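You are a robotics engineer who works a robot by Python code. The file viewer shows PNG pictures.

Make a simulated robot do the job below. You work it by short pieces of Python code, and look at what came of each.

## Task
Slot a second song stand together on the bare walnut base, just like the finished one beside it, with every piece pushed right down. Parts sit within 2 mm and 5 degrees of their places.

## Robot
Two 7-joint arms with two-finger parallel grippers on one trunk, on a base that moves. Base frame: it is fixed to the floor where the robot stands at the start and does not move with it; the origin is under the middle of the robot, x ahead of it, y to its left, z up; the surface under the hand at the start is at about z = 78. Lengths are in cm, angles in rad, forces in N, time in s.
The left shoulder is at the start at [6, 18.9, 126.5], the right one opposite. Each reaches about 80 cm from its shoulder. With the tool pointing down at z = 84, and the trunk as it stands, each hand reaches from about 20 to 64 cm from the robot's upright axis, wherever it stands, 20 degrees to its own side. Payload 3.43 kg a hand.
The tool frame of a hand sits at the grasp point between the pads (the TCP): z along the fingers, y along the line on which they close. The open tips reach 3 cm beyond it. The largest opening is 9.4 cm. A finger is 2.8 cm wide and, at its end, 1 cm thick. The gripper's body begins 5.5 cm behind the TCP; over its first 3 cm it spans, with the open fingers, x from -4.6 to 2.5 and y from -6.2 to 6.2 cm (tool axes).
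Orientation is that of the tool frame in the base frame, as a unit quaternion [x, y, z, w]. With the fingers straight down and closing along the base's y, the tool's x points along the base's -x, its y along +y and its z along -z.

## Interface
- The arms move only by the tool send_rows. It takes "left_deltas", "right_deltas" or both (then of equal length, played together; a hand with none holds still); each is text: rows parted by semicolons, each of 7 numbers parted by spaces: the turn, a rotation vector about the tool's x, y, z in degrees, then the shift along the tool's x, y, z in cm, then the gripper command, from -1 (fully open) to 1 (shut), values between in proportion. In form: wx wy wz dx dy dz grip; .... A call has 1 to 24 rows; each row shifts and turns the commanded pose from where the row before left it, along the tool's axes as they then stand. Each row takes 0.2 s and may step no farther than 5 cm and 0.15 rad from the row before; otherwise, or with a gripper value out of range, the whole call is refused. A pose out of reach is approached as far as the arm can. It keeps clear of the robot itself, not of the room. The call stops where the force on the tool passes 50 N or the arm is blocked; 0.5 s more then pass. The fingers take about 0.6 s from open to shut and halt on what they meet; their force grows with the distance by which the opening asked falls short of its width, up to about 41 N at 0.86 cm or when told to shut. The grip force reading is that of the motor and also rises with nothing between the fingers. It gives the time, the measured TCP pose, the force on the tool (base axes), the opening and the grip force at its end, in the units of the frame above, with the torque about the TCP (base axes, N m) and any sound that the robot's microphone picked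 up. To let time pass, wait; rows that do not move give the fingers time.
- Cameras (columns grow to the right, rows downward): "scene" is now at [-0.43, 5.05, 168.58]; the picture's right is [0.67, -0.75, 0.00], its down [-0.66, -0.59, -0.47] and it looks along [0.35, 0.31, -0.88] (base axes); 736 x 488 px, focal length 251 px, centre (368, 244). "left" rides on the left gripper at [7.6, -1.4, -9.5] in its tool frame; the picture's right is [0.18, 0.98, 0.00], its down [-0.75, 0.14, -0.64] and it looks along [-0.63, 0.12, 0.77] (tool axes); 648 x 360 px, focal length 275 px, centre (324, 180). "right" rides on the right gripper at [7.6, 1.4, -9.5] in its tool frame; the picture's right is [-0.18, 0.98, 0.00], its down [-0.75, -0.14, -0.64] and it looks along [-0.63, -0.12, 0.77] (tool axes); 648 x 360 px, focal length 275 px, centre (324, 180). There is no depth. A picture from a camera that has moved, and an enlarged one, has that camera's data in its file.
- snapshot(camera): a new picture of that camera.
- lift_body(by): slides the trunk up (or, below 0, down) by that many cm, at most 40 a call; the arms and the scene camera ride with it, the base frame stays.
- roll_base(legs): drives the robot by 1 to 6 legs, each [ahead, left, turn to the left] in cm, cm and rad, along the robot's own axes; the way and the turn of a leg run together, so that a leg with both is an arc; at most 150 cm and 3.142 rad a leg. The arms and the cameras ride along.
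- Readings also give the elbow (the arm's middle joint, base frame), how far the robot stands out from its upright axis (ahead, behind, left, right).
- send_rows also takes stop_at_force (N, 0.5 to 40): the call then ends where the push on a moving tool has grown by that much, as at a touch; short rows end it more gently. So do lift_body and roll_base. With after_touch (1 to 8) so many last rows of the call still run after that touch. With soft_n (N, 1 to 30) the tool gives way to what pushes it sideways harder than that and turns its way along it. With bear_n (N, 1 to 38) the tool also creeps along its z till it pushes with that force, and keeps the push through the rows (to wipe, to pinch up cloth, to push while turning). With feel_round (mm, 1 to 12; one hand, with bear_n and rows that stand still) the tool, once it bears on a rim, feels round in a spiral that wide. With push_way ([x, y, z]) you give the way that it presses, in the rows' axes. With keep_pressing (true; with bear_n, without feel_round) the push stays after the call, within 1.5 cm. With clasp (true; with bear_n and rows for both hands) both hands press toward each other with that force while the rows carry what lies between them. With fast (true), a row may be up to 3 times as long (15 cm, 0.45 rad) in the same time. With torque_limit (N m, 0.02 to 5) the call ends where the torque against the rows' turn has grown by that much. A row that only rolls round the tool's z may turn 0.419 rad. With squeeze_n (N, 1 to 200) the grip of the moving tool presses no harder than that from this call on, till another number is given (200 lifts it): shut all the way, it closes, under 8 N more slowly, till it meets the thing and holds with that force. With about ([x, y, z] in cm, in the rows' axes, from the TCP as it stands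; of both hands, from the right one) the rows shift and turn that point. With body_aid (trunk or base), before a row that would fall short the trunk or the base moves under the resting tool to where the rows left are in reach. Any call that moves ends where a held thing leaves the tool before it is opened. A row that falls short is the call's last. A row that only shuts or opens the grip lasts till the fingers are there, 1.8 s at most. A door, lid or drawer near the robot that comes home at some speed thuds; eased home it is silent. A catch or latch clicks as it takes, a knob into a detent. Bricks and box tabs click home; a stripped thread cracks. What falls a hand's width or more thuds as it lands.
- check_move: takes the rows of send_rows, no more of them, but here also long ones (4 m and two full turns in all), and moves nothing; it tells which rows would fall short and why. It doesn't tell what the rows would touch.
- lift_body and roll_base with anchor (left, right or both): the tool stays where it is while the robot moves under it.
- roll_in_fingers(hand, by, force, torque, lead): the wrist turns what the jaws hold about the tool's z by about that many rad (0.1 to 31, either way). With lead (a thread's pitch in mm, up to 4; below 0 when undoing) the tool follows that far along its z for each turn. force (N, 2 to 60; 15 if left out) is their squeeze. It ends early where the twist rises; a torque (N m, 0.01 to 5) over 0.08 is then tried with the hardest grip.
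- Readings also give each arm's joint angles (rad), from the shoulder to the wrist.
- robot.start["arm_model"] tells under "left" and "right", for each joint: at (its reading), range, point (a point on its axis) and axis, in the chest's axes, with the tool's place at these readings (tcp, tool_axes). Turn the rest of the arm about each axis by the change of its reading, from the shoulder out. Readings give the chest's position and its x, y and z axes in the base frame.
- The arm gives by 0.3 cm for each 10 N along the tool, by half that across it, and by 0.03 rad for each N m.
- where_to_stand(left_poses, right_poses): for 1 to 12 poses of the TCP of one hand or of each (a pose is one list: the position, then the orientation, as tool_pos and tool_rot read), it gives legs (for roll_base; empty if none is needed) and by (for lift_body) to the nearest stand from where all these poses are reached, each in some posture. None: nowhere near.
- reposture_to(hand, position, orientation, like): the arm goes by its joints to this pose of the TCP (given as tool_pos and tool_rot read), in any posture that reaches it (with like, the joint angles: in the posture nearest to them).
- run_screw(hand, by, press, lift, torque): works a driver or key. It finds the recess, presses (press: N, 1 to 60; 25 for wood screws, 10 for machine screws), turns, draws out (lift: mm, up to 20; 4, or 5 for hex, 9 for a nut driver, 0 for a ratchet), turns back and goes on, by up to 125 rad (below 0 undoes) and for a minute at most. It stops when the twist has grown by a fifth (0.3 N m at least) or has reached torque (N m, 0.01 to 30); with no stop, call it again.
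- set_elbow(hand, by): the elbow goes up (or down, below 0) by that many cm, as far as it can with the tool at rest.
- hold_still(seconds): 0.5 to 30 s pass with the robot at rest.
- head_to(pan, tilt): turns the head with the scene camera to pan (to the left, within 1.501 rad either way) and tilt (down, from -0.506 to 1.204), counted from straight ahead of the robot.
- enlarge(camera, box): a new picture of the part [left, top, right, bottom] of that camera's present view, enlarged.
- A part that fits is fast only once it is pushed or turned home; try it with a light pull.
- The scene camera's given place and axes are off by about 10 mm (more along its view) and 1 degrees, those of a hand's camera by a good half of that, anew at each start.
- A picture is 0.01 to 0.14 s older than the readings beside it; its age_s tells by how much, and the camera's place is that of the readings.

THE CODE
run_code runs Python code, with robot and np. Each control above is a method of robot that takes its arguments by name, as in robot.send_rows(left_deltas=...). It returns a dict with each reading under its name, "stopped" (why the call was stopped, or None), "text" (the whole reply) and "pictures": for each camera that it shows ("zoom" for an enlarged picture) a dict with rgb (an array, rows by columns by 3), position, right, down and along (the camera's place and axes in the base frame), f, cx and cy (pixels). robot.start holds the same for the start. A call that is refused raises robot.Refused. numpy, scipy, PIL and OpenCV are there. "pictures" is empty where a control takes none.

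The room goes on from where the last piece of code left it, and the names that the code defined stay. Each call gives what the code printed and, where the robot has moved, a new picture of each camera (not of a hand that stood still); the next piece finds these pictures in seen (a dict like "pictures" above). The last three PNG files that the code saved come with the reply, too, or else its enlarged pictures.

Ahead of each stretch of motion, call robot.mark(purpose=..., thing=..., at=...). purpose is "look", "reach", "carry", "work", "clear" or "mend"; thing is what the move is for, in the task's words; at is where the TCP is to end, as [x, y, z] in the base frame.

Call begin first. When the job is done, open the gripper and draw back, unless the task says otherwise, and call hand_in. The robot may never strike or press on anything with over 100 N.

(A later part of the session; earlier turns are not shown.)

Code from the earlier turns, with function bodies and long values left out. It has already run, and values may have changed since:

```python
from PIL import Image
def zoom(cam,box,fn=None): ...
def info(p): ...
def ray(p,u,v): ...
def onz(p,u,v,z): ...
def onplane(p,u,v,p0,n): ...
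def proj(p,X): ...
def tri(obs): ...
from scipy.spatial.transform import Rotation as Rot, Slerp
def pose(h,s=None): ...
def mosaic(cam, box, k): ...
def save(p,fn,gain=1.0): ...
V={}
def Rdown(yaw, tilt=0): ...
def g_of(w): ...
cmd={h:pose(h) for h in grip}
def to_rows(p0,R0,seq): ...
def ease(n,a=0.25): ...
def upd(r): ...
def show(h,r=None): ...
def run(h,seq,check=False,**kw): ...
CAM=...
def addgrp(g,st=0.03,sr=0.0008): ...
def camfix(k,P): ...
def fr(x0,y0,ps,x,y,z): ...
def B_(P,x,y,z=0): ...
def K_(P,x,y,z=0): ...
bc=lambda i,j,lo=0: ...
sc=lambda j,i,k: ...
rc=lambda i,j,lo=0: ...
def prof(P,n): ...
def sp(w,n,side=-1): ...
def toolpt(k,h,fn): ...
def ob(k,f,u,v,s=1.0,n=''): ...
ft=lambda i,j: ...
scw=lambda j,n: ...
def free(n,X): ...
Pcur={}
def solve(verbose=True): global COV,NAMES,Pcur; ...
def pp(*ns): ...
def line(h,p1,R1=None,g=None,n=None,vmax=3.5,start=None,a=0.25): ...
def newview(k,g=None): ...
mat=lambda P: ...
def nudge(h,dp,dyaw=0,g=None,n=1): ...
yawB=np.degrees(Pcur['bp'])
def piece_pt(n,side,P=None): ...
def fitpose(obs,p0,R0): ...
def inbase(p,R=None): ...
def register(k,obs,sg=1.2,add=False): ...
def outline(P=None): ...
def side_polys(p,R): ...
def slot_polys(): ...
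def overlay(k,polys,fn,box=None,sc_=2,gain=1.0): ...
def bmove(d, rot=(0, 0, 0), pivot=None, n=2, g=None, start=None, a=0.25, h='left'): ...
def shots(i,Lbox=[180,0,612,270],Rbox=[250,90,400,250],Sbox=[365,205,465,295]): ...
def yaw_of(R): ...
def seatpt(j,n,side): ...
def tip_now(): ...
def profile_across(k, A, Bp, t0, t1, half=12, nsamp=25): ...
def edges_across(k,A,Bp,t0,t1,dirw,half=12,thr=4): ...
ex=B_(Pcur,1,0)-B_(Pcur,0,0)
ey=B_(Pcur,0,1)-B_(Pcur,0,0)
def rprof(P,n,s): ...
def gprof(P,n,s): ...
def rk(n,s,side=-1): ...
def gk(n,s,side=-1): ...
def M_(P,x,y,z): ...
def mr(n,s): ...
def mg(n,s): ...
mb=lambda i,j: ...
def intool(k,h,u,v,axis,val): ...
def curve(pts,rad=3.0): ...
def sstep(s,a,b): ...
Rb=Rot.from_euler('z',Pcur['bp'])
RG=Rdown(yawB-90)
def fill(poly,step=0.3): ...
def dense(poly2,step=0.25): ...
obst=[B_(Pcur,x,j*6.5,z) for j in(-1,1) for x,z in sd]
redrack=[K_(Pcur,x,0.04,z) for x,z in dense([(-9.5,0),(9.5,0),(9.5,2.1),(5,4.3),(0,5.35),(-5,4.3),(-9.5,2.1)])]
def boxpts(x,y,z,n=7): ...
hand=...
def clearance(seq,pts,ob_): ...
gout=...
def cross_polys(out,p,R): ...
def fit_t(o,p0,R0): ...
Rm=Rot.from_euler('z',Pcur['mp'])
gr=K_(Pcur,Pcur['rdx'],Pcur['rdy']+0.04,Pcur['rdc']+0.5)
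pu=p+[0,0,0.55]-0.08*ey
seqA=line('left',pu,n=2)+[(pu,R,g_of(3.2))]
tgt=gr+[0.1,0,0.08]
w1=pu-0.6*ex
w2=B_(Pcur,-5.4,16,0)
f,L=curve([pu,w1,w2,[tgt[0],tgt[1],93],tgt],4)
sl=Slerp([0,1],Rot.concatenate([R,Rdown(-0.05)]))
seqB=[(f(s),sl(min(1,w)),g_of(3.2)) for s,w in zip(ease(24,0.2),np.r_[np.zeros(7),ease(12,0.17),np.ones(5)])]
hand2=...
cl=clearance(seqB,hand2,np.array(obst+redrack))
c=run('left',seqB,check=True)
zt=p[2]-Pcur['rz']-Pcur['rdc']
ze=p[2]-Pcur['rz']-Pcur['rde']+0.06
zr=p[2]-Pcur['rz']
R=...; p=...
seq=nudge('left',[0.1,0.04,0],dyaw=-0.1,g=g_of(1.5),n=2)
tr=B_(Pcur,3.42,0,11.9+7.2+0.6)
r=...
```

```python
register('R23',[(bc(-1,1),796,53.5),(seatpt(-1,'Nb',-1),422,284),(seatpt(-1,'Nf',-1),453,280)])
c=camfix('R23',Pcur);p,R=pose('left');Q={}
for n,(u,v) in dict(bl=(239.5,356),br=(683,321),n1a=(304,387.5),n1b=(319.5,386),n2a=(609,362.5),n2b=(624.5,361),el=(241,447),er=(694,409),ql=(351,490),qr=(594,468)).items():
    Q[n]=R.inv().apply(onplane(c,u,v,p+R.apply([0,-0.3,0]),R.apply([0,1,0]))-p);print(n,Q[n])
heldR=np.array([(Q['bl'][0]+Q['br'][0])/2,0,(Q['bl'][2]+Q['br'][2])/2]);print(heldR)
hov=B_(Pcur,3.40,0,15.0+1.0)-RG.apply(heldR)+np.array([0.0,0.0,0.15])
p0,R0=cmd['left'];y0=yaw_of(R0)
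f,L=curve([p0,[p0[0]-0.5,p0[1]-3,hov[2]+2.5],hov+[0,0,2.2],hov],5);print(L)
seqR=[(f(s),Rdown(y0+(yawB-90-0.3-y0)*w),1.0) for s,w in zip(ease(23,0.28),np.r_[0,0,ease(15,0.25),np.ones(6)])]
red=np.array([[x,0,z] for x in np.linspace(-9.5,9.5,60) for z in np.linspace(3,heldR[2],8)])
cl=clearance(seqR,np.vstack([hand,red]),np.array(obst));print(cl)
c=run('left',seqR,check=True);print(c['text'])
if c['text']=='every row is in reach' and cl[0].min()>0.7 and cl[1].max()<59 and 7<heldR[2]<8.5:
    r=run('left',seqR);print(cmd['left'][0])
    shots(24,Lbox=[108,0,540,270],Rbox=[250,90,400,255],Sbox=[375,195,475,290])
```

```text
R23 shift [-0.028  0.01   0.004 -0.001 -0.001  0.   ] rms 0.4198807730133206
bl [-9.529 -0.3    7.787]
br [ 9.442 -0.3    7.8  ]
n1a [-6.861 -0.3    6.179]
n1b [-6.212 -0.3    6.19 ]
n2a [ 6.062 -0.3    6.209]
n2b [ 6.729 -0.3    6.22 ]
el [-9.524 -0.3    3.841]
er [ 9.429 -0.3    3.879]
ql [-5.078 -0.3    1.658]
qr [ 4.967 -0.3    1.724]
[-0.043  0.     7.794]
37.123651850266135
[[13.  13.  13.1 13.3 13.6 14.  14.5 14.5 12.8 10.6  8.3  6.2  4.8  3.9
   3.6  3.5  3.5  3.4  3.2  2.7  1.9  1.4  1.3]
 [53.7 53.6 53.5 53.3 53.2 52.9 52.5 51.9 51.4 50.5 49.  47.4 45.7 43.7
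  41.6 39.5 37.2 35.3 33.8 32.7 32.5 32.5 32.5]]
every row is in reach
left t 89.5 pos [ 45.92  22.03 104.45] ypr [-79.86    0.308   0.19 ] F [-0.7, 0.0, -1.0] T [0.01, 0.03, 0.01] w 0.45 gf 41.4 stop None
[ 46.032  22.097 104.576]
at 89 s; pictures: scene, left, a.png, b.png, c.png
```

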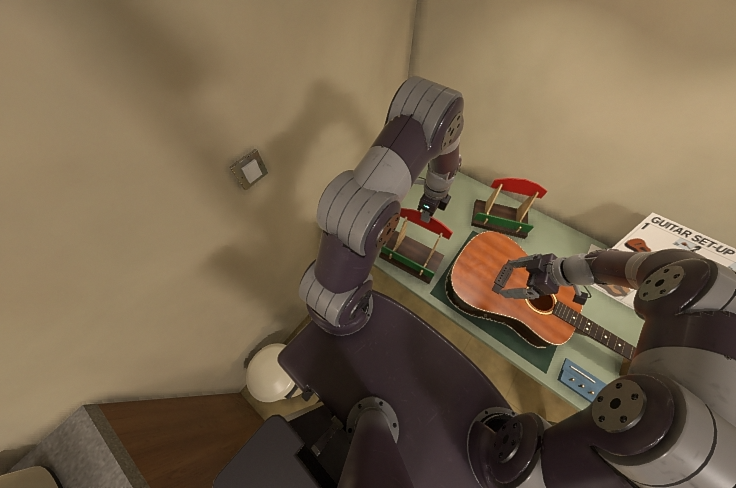

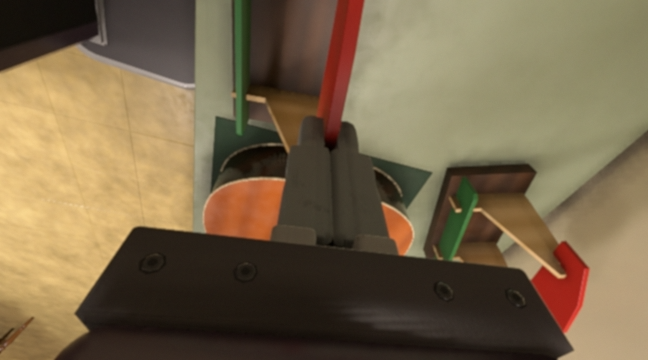

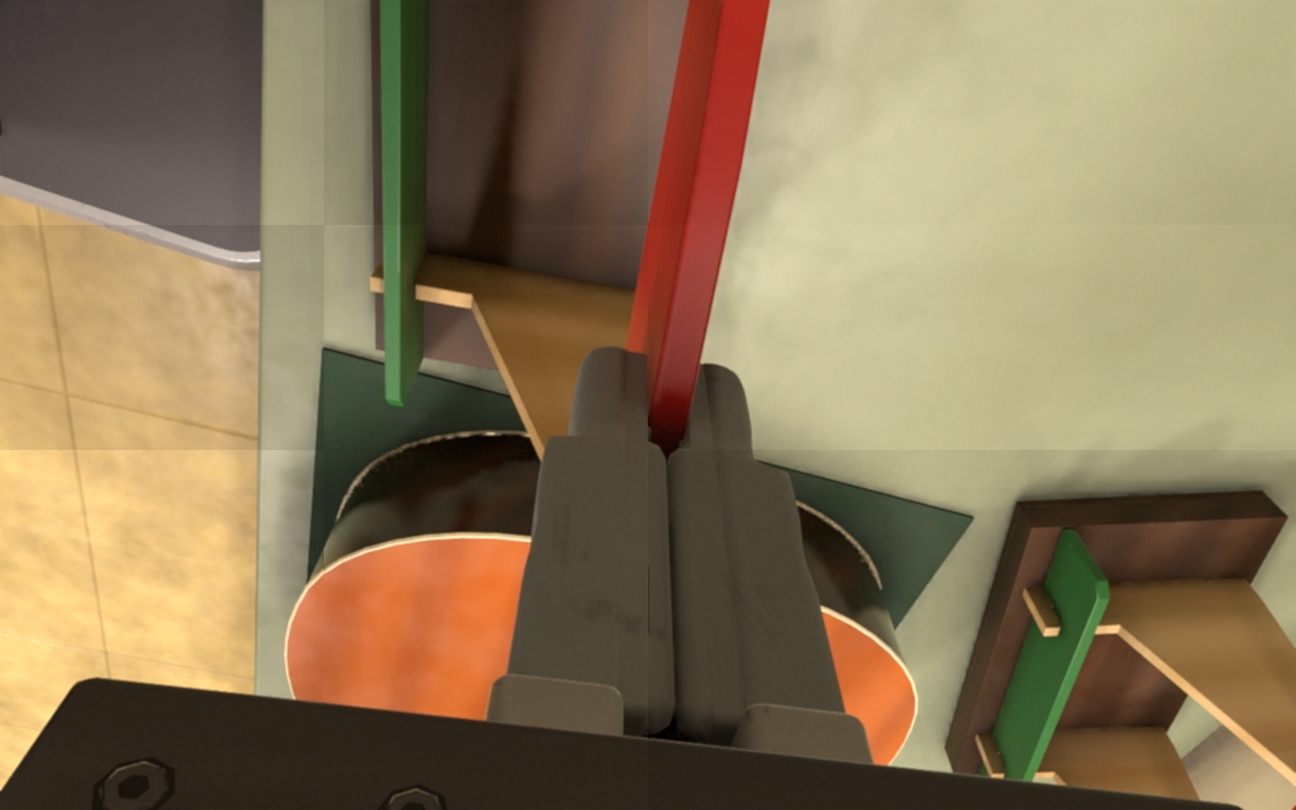

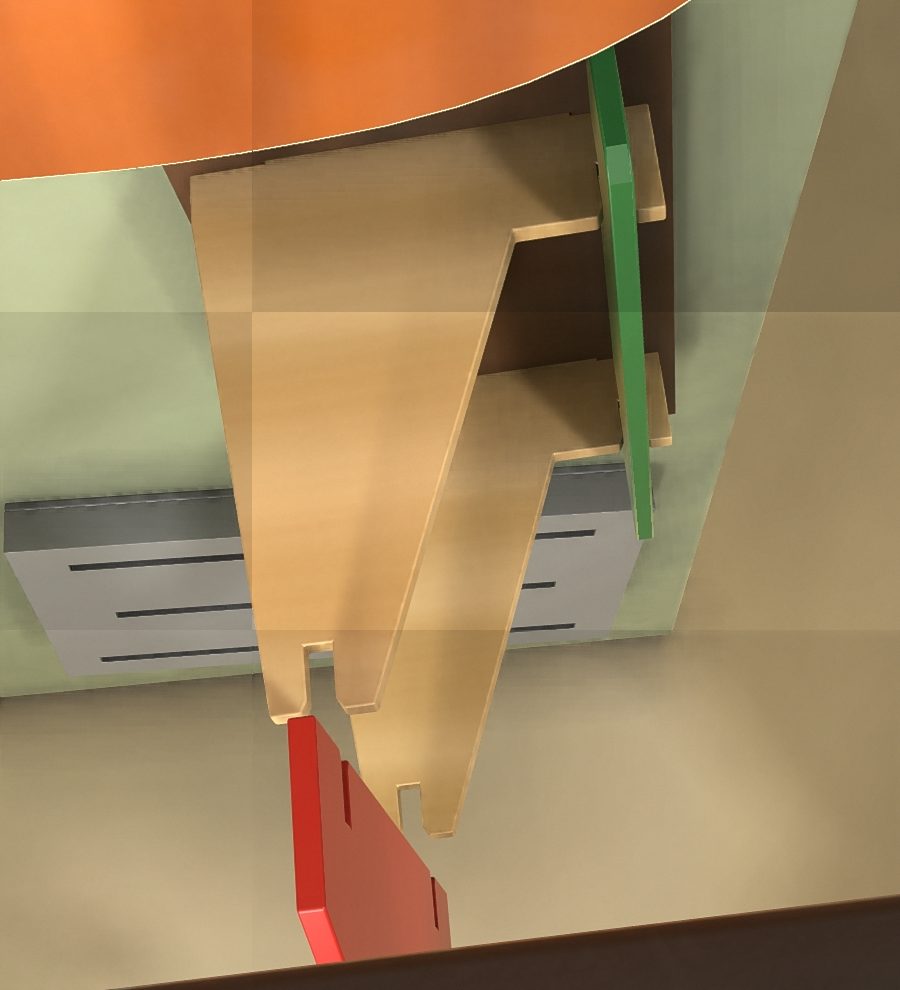

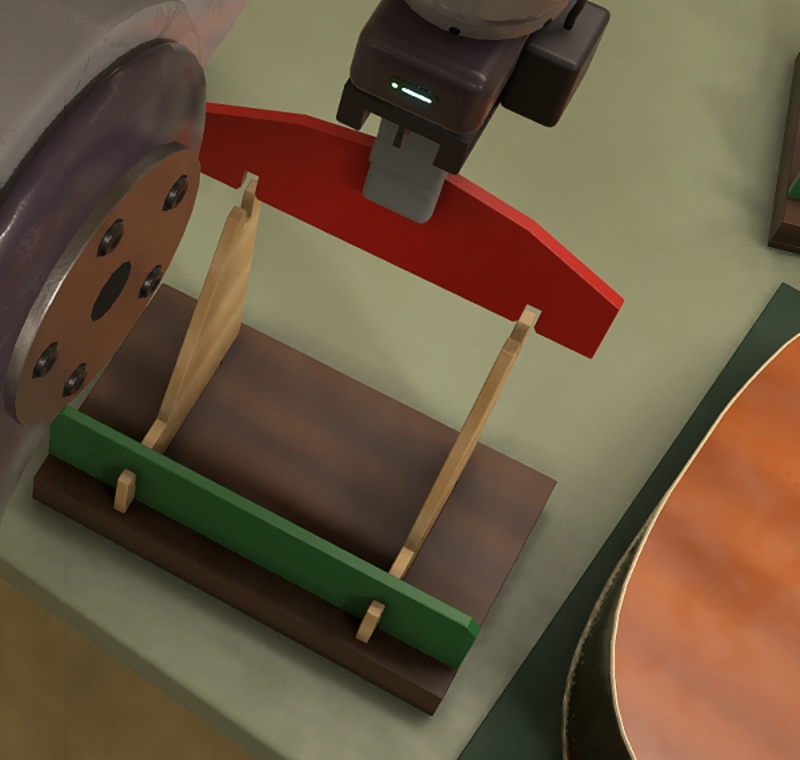

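```python
Pcur['H']=14.96;Pcur['hn']=13.36
register('R24',[(seatpt(-1,'P1',-1),190,177),(seatpt(-1,'P0',-1),649,104),(seatpt(-1,'P6',-1),513,229.5),(seatpt(-1,'Nb',-1),302,644.5),(seatpt(-1,'Nf',-1),333,640.5),(bc(-1,1),675.5,413.5)])
register('S24',[(bc(1,-1),557,482.5),(bc(-1,-1),441.5,700),(bc(1,1),163,283),(bc(-1,1),33,480)])
o=[('R24',np.array(X),u,v) for X,u,v in [((0.29,-9.5,0),287.5,719),((-0.29,-9.5,0),314.5,715),((0.29,-9.5,3.95),297,912),((-0.29,-9.5,3.95),326,908),((-0.29,9.5,0),447,895),((-0.29,-6.16,1.6),351.5,829),((-0.29,6.84,1.6),438.5,930)]]
o+=[('S24',np.array(X),u,v) for X,u,v in [((-0.29,-9.5,0),592,358.5),((-0.29,-9.5,3.95),618,311),((0.29,-9.5,3.95),624,299),((0.29,-6.16,1.6),530,298),((-0.29,-6.84,1.6),541.5,311),((-0.29,6.84,1.6),246,171),((-0.29,6.16,1.6),258,176.5)] if X!=(0.29,-6.16,1.6)]
pR,RRf=fitpose(o,B_(Pcur,3.4,0,16),Rb);print(inbase(pR,RRf))
p,R=pose('left');print('kin',inbase(p+R.apply(heldR),R*Rdown(-90).inv()))
rout=[(-9.5,0),(-7.04,0),(-6.84,0.2),(-6.84,1.6),(-6.16,1.6),(-6.16,.2),(-5.96,0),(5.96,0),(6.16,.2),(6.16,1.6),(6.84,1.6),(6.84,.2),(7.04,0),(9.5,0),(9.5,3.95),(5,6.13),(0,7.2),(-5,6.13),(-9.5,3.95)]
sides=side_polys(B_(Pcur,0.015,-Pcur['s']),Rb)+side_polys(B_(Pcur,0.015,Pcur['s']),Rb)
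pl=cross_polys(rout,pR,RRf)+sides
overlay('R24',pl,'a.png',(250,620,490,970),3);overlay('S24',pl,'b.png',(190,90,640,380),3)
c=camfix('R24',Pcur)
for j,(u,v) in {-1:(317.5,642.5),1:(408.5,784.5)}.items(): print('notch',j,inbase(onplane(c,u,v,B_(Pcur,0,j*6.5-0.29),ey)))
c=camfix('S24',Pcur)
for u,v in [(529.5,316),(511.5,346),(252,183),(236,212.5)]: print('top',inbase(onz(c,u,v,Pcur['bz']+15)))
zoom('scene',[398,208,452,244],'c.png')
```

```text
R24 shift [ 0.053 -0.04  -0.043  0.001  0.001  0.001] rms 1.090814521880256
S24 shift [ 0.005 -0.01   0.01   0.     0.     0.   ] rms 0.9105253145693697
rms 1.1895983279387607 max 2.7085053895763167
(array([ 3.251, -0.108, 16.051]), array([0.43 , 0.088, 0.613]))
kin (array([ 3.304, -0.005, 16.024]), array([ 0.309, -0.189,  0.232]))
notch -1 [ 3.42  -6.787 13.341]
notch 1 [ 3.326  6.212 13.368]
top [ 4.429 -6.531 15.   ]
top [ 2.672 -6.487 15.   ]
top [ 4.388  6.706 15.   ]
top [ 2.63   6.577 15.   ]
at 89 s; pictures: a.png, b.png, c.png
```

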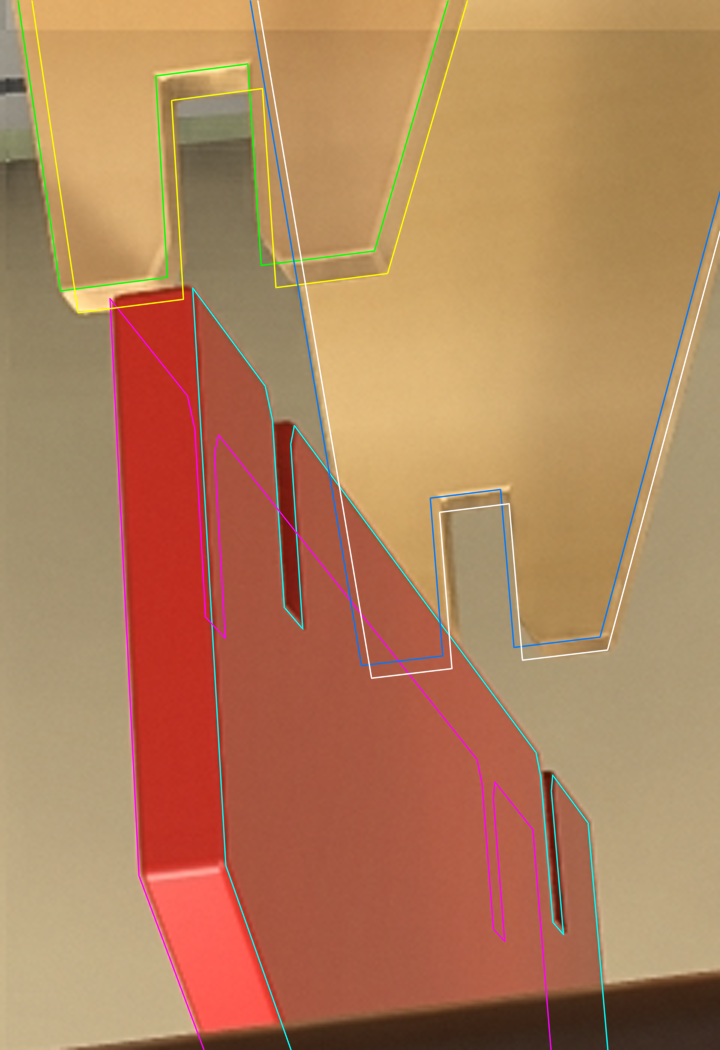

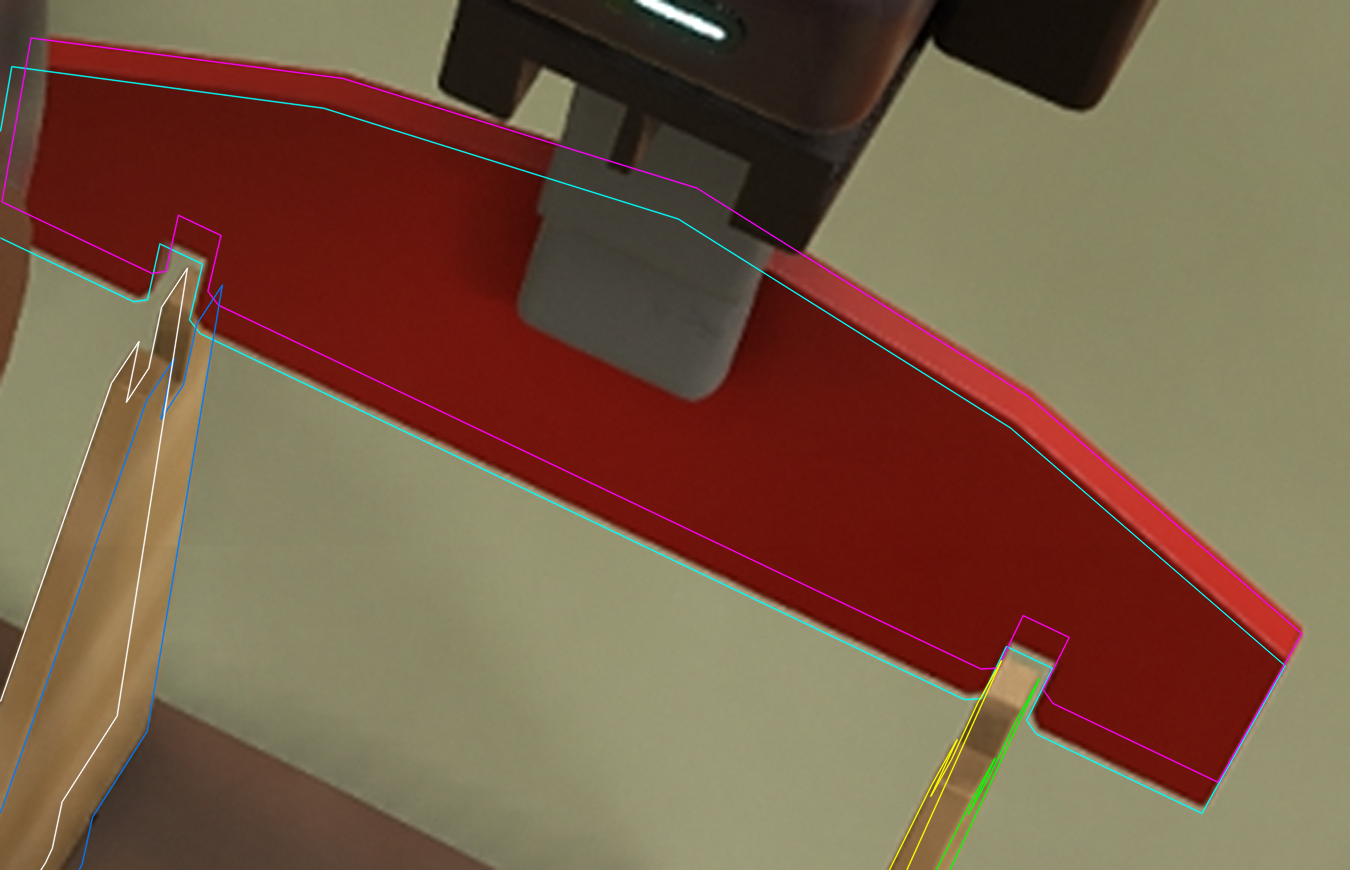

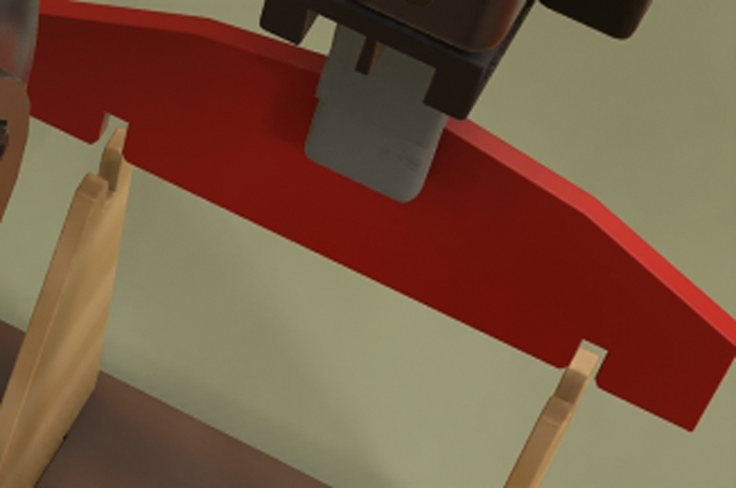

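```python
seq=bmove([0.11,0.1,-0.6],(-0.3,0,-0.15),pivot=pR,n=3)
seq+=bmove([0,0,-3.0],n=13,start=seq[-1][:2],a=0.15)
r=run('left',seq,stop_at_force=6)
p,R=pose('left');print('kin',inbase(p+R.apply(heldR),R*Rdown(-90).inv()))
if not r['stopped']:
    robot.mark(purpose='work',thing='red crest',at=[46.0,22.1,100.2])
    r=run('left',bmove([0,0,-1.35],n=7,a=0),stop_at_force=24)
    p,R=pose('left');print('kin',inbase(p+R.apply(heldR),R*Rdown(-90).inv()))
shots(25,Lbox=[108,0,540,270],Rbox=[250,90,400,255],Sbox=[375,195,475,290])
```

```text
left t 92.9 pos [ 46.01  22.12 100.79] ypr [-80.433  -0.188   0.309] F [0.7, 0.7, 0.2] T [0.01, 0.0, 0.01] w 0.45 gf 41.7 stop None
kin (array([ 3.424,  0.001, 12.364]), array([-0.189, -0.309, -0.34 ]))
left t 94.5 pos [ 46.03  22.2  100.26] ypr [-80.433  -0.141   0.72 ] F [-0.7, 0.2, 19.3] T [-0.04, 0.11, -0.02] w 0.45 gf 40.5 stop None
kin (array([ 3.513,  0.082, 11.834]), array([-0.144, -0.719, -0.34 ]))
at 95 s; pictures: scene, left, a.png, b.png, c.png
```

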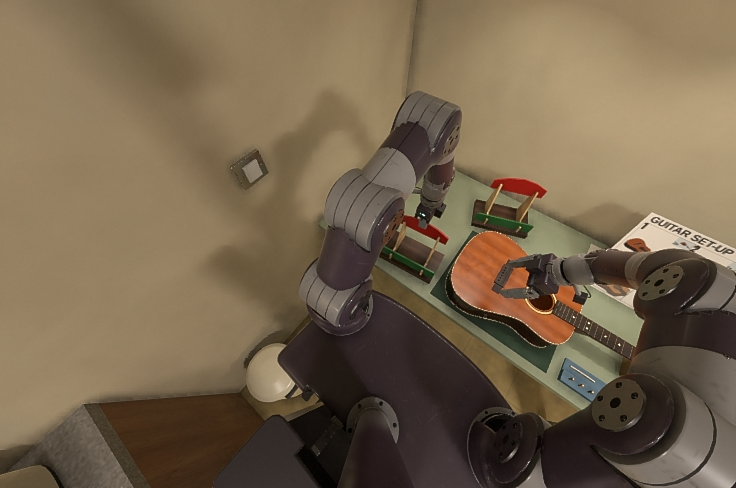

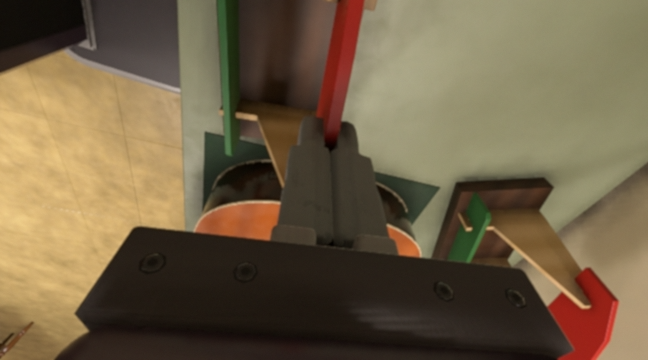

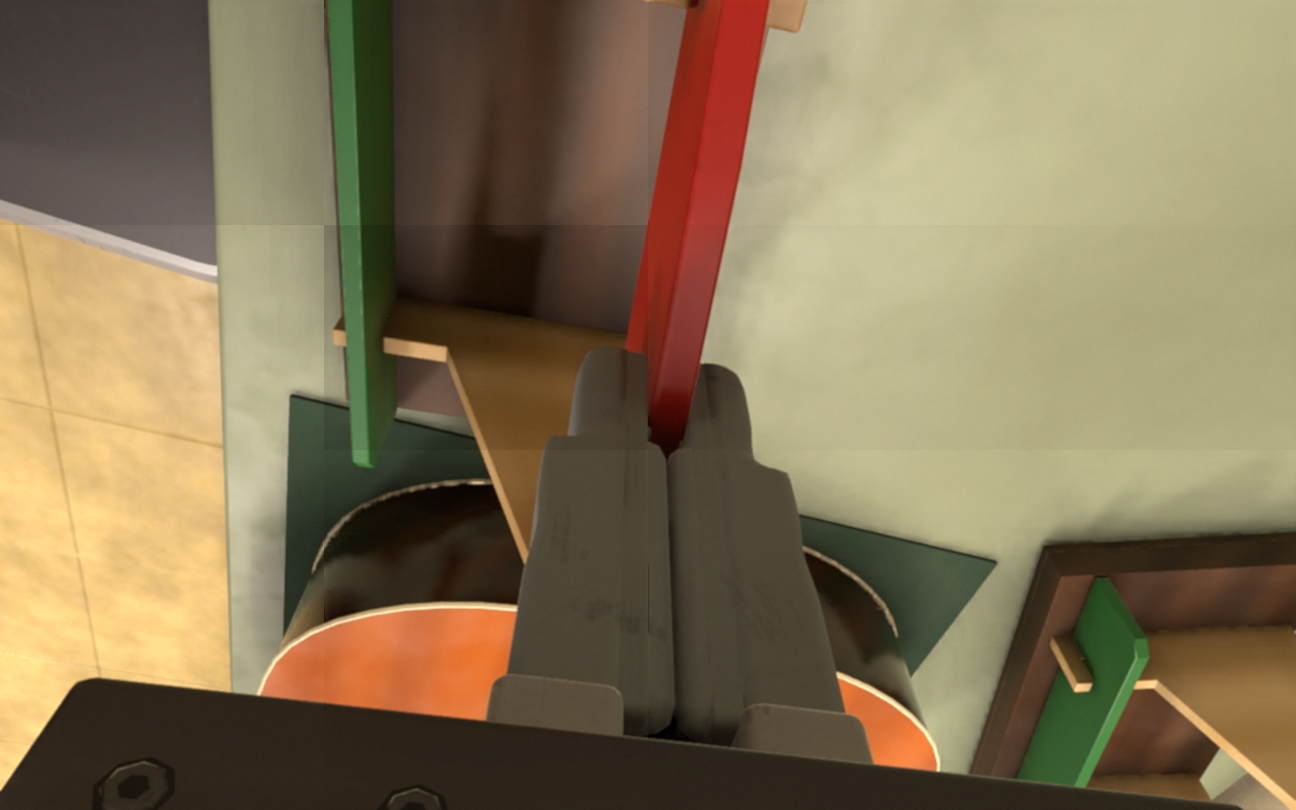

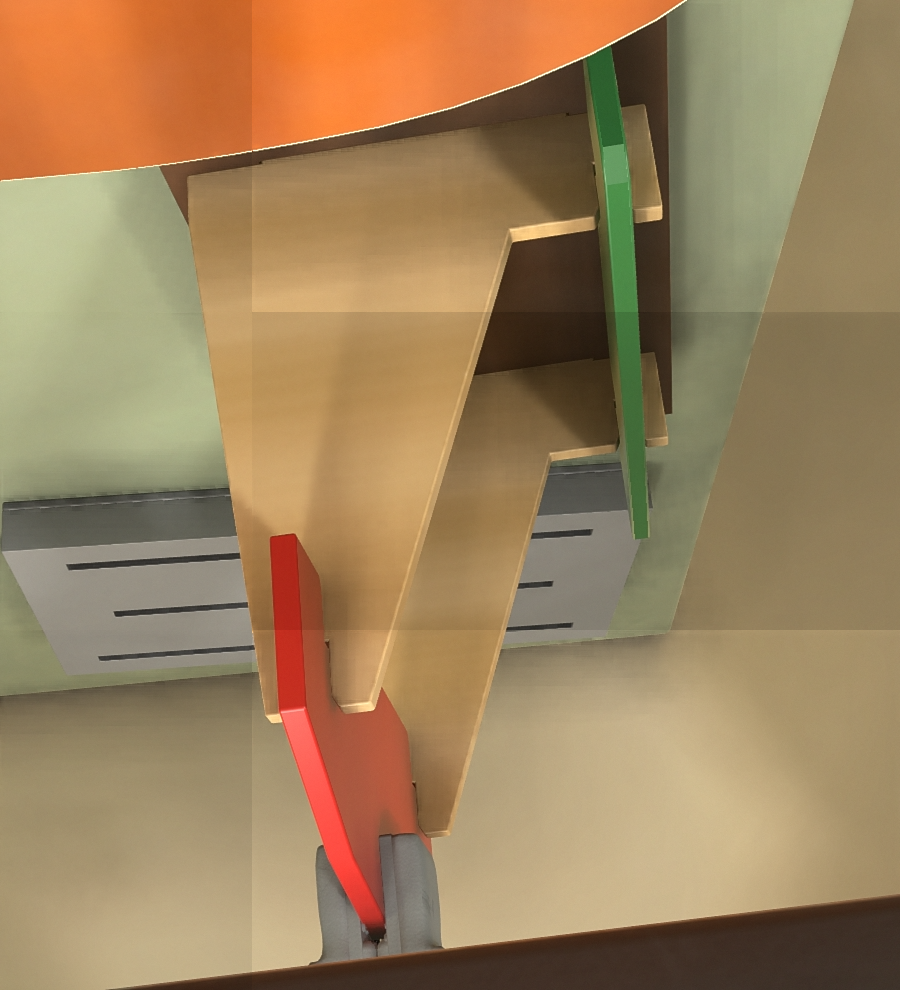

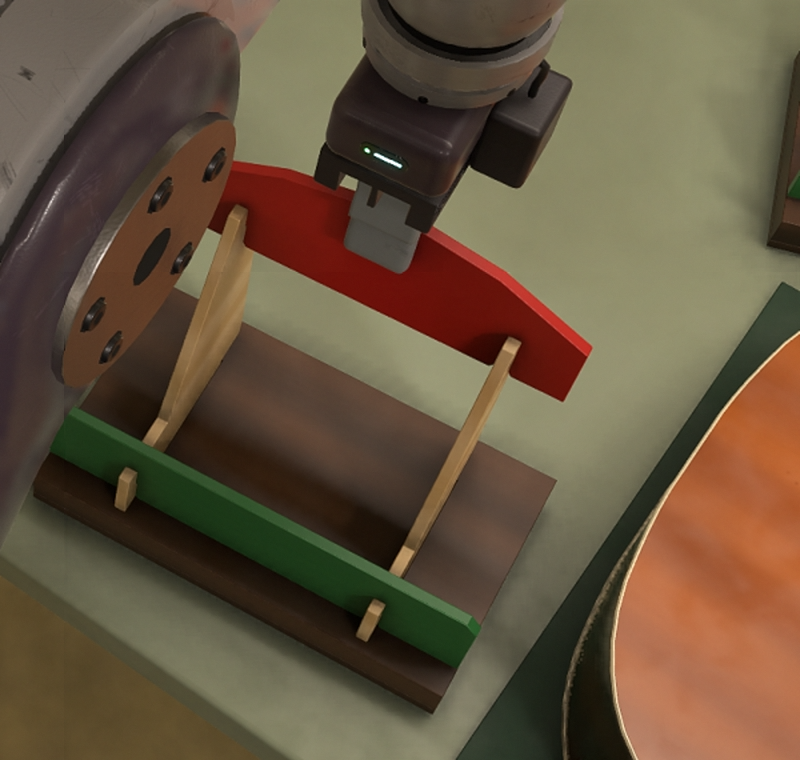

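```python
register('R25',[(seatpt(-1,'P1',-1),187.5,177.5),(seatpt(-1,'P0',-1),645,104.5),(seatpt(-1,'P6',-1),510,230),(bc(-1,1),671.5,413.5)])
register('S25',[(bc(1,-1),557.5,481),(bc(-1,-1),442,698),(bc(-1,1),34,478)])
o=[('R25',np.array(X),u,v) for X,u,v in [((0.29,-9.5,0),270,537),((-0.29,-9.5,0),296,533.5),((0.29,-9.5,3.95),279,711),((-0.29,-9.5,3.95),306,707.5)]]
o+=[('S25',np.array(X),u,v) for X,u,v in [((-0.29,-9.5,0),563.5,402),((-0.29,-9.5,3.95),587,359.5),((0.29,-9.5,3.95),593,348)]]
pR2=fit_t(o,B_(Pcur,3.4,0,11.8),Rb);print(inbase(pR2))
pl=cross_polys(rout,B_(Pcur,3.41,0,11.8),Rb)+cross_polys(gout,B_(Pcur,-4.8,0,0.1),Rb)+sides
overlay('R25',pl,'a.png',(230,500,490,970),3);overlay('S25',pl,'b.png',(30,140,620,720),2)
overlay('Sm',cross_polys(rout,M_(Pcur,3.41,0,11.8),Rm)+side_polys(M_(Pcur,0,-6.5,0),Rm)+side_polys(M_(Pcur,0,6.5,0),Rm),'c.png',(200,20,660,260),3)
```

```text
R25 shift [-0.004 -0.01  -0.002 -0.     0.     0.   ] rms 0.7609934573072697
S25 shift [ 0.004 -0.01   0.007  0.001  0.     0.   ] rms 0.7688274079584158
rms 0.8025430897452925
[ 3.453  0.026 11.775]
at 95 s; pictures: a.png, b.png, c.png
```

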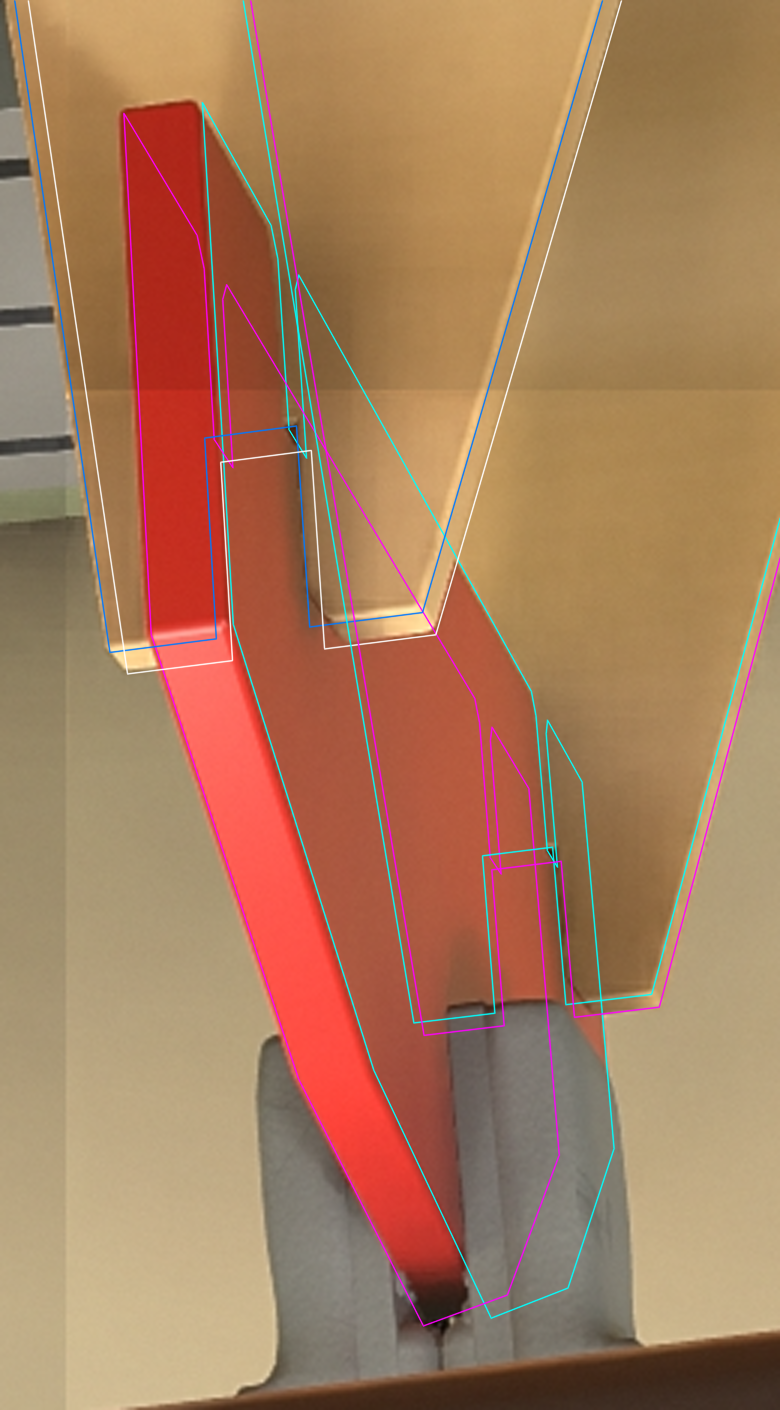

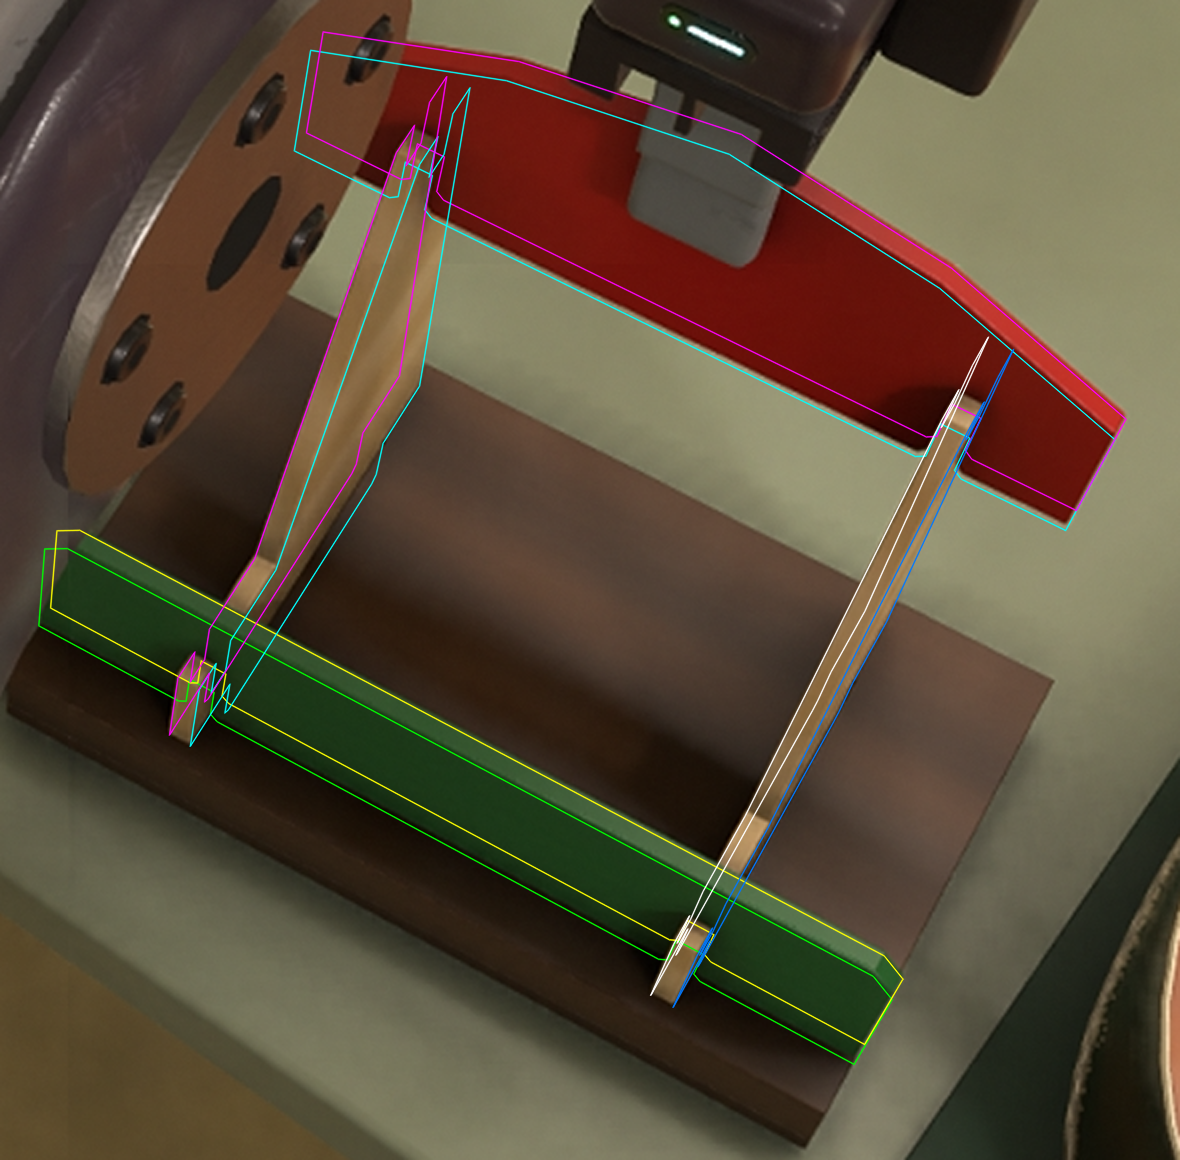

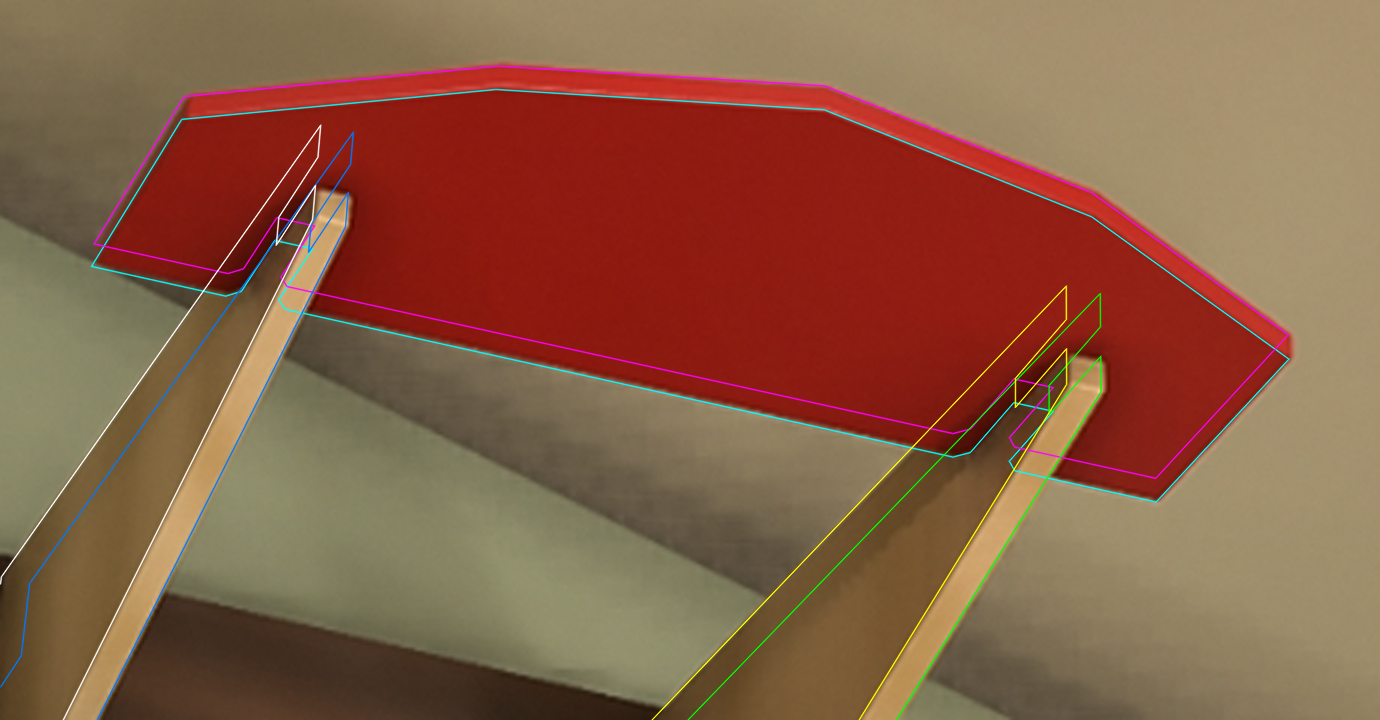

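```python
p,R=cmd['left'];pu=p+[0,0,0.5]
robot.mark(purpose='clear',thing='red crest',at=[38,38,110])
f,L=curve([pu,[pu[0],pu[1],109],[38,38,110]],4)
seq=line('left',pu,n=2)+[(pu,R,g_of(4.0))]+[(f(s),R,-1.0) for s in ease(14,0.3)]
r=run('left',seq)
V['R26']=mosaic('right',[250,90,400,255],6);save(V['R26'],'a.png')
V['S26']=mosaic('scene',[345,150,570,300],6);save(V['S26'],'b.png')
V['S27']=mosaic('scene',[375,195,475,290],8);save(V['S27'],'c.png')
```

```text
left t 98.6 pos [ 37.69  37.97 109.94] ypr [-80.433  -0.101   0.235] F [0.0, 0.5, 0.4] T [0.0, 0.01, 0.0] w 9.35 gf 0.0 stop None
at 99 s; pictures: scene, left, a.png, b.png, c.png
```

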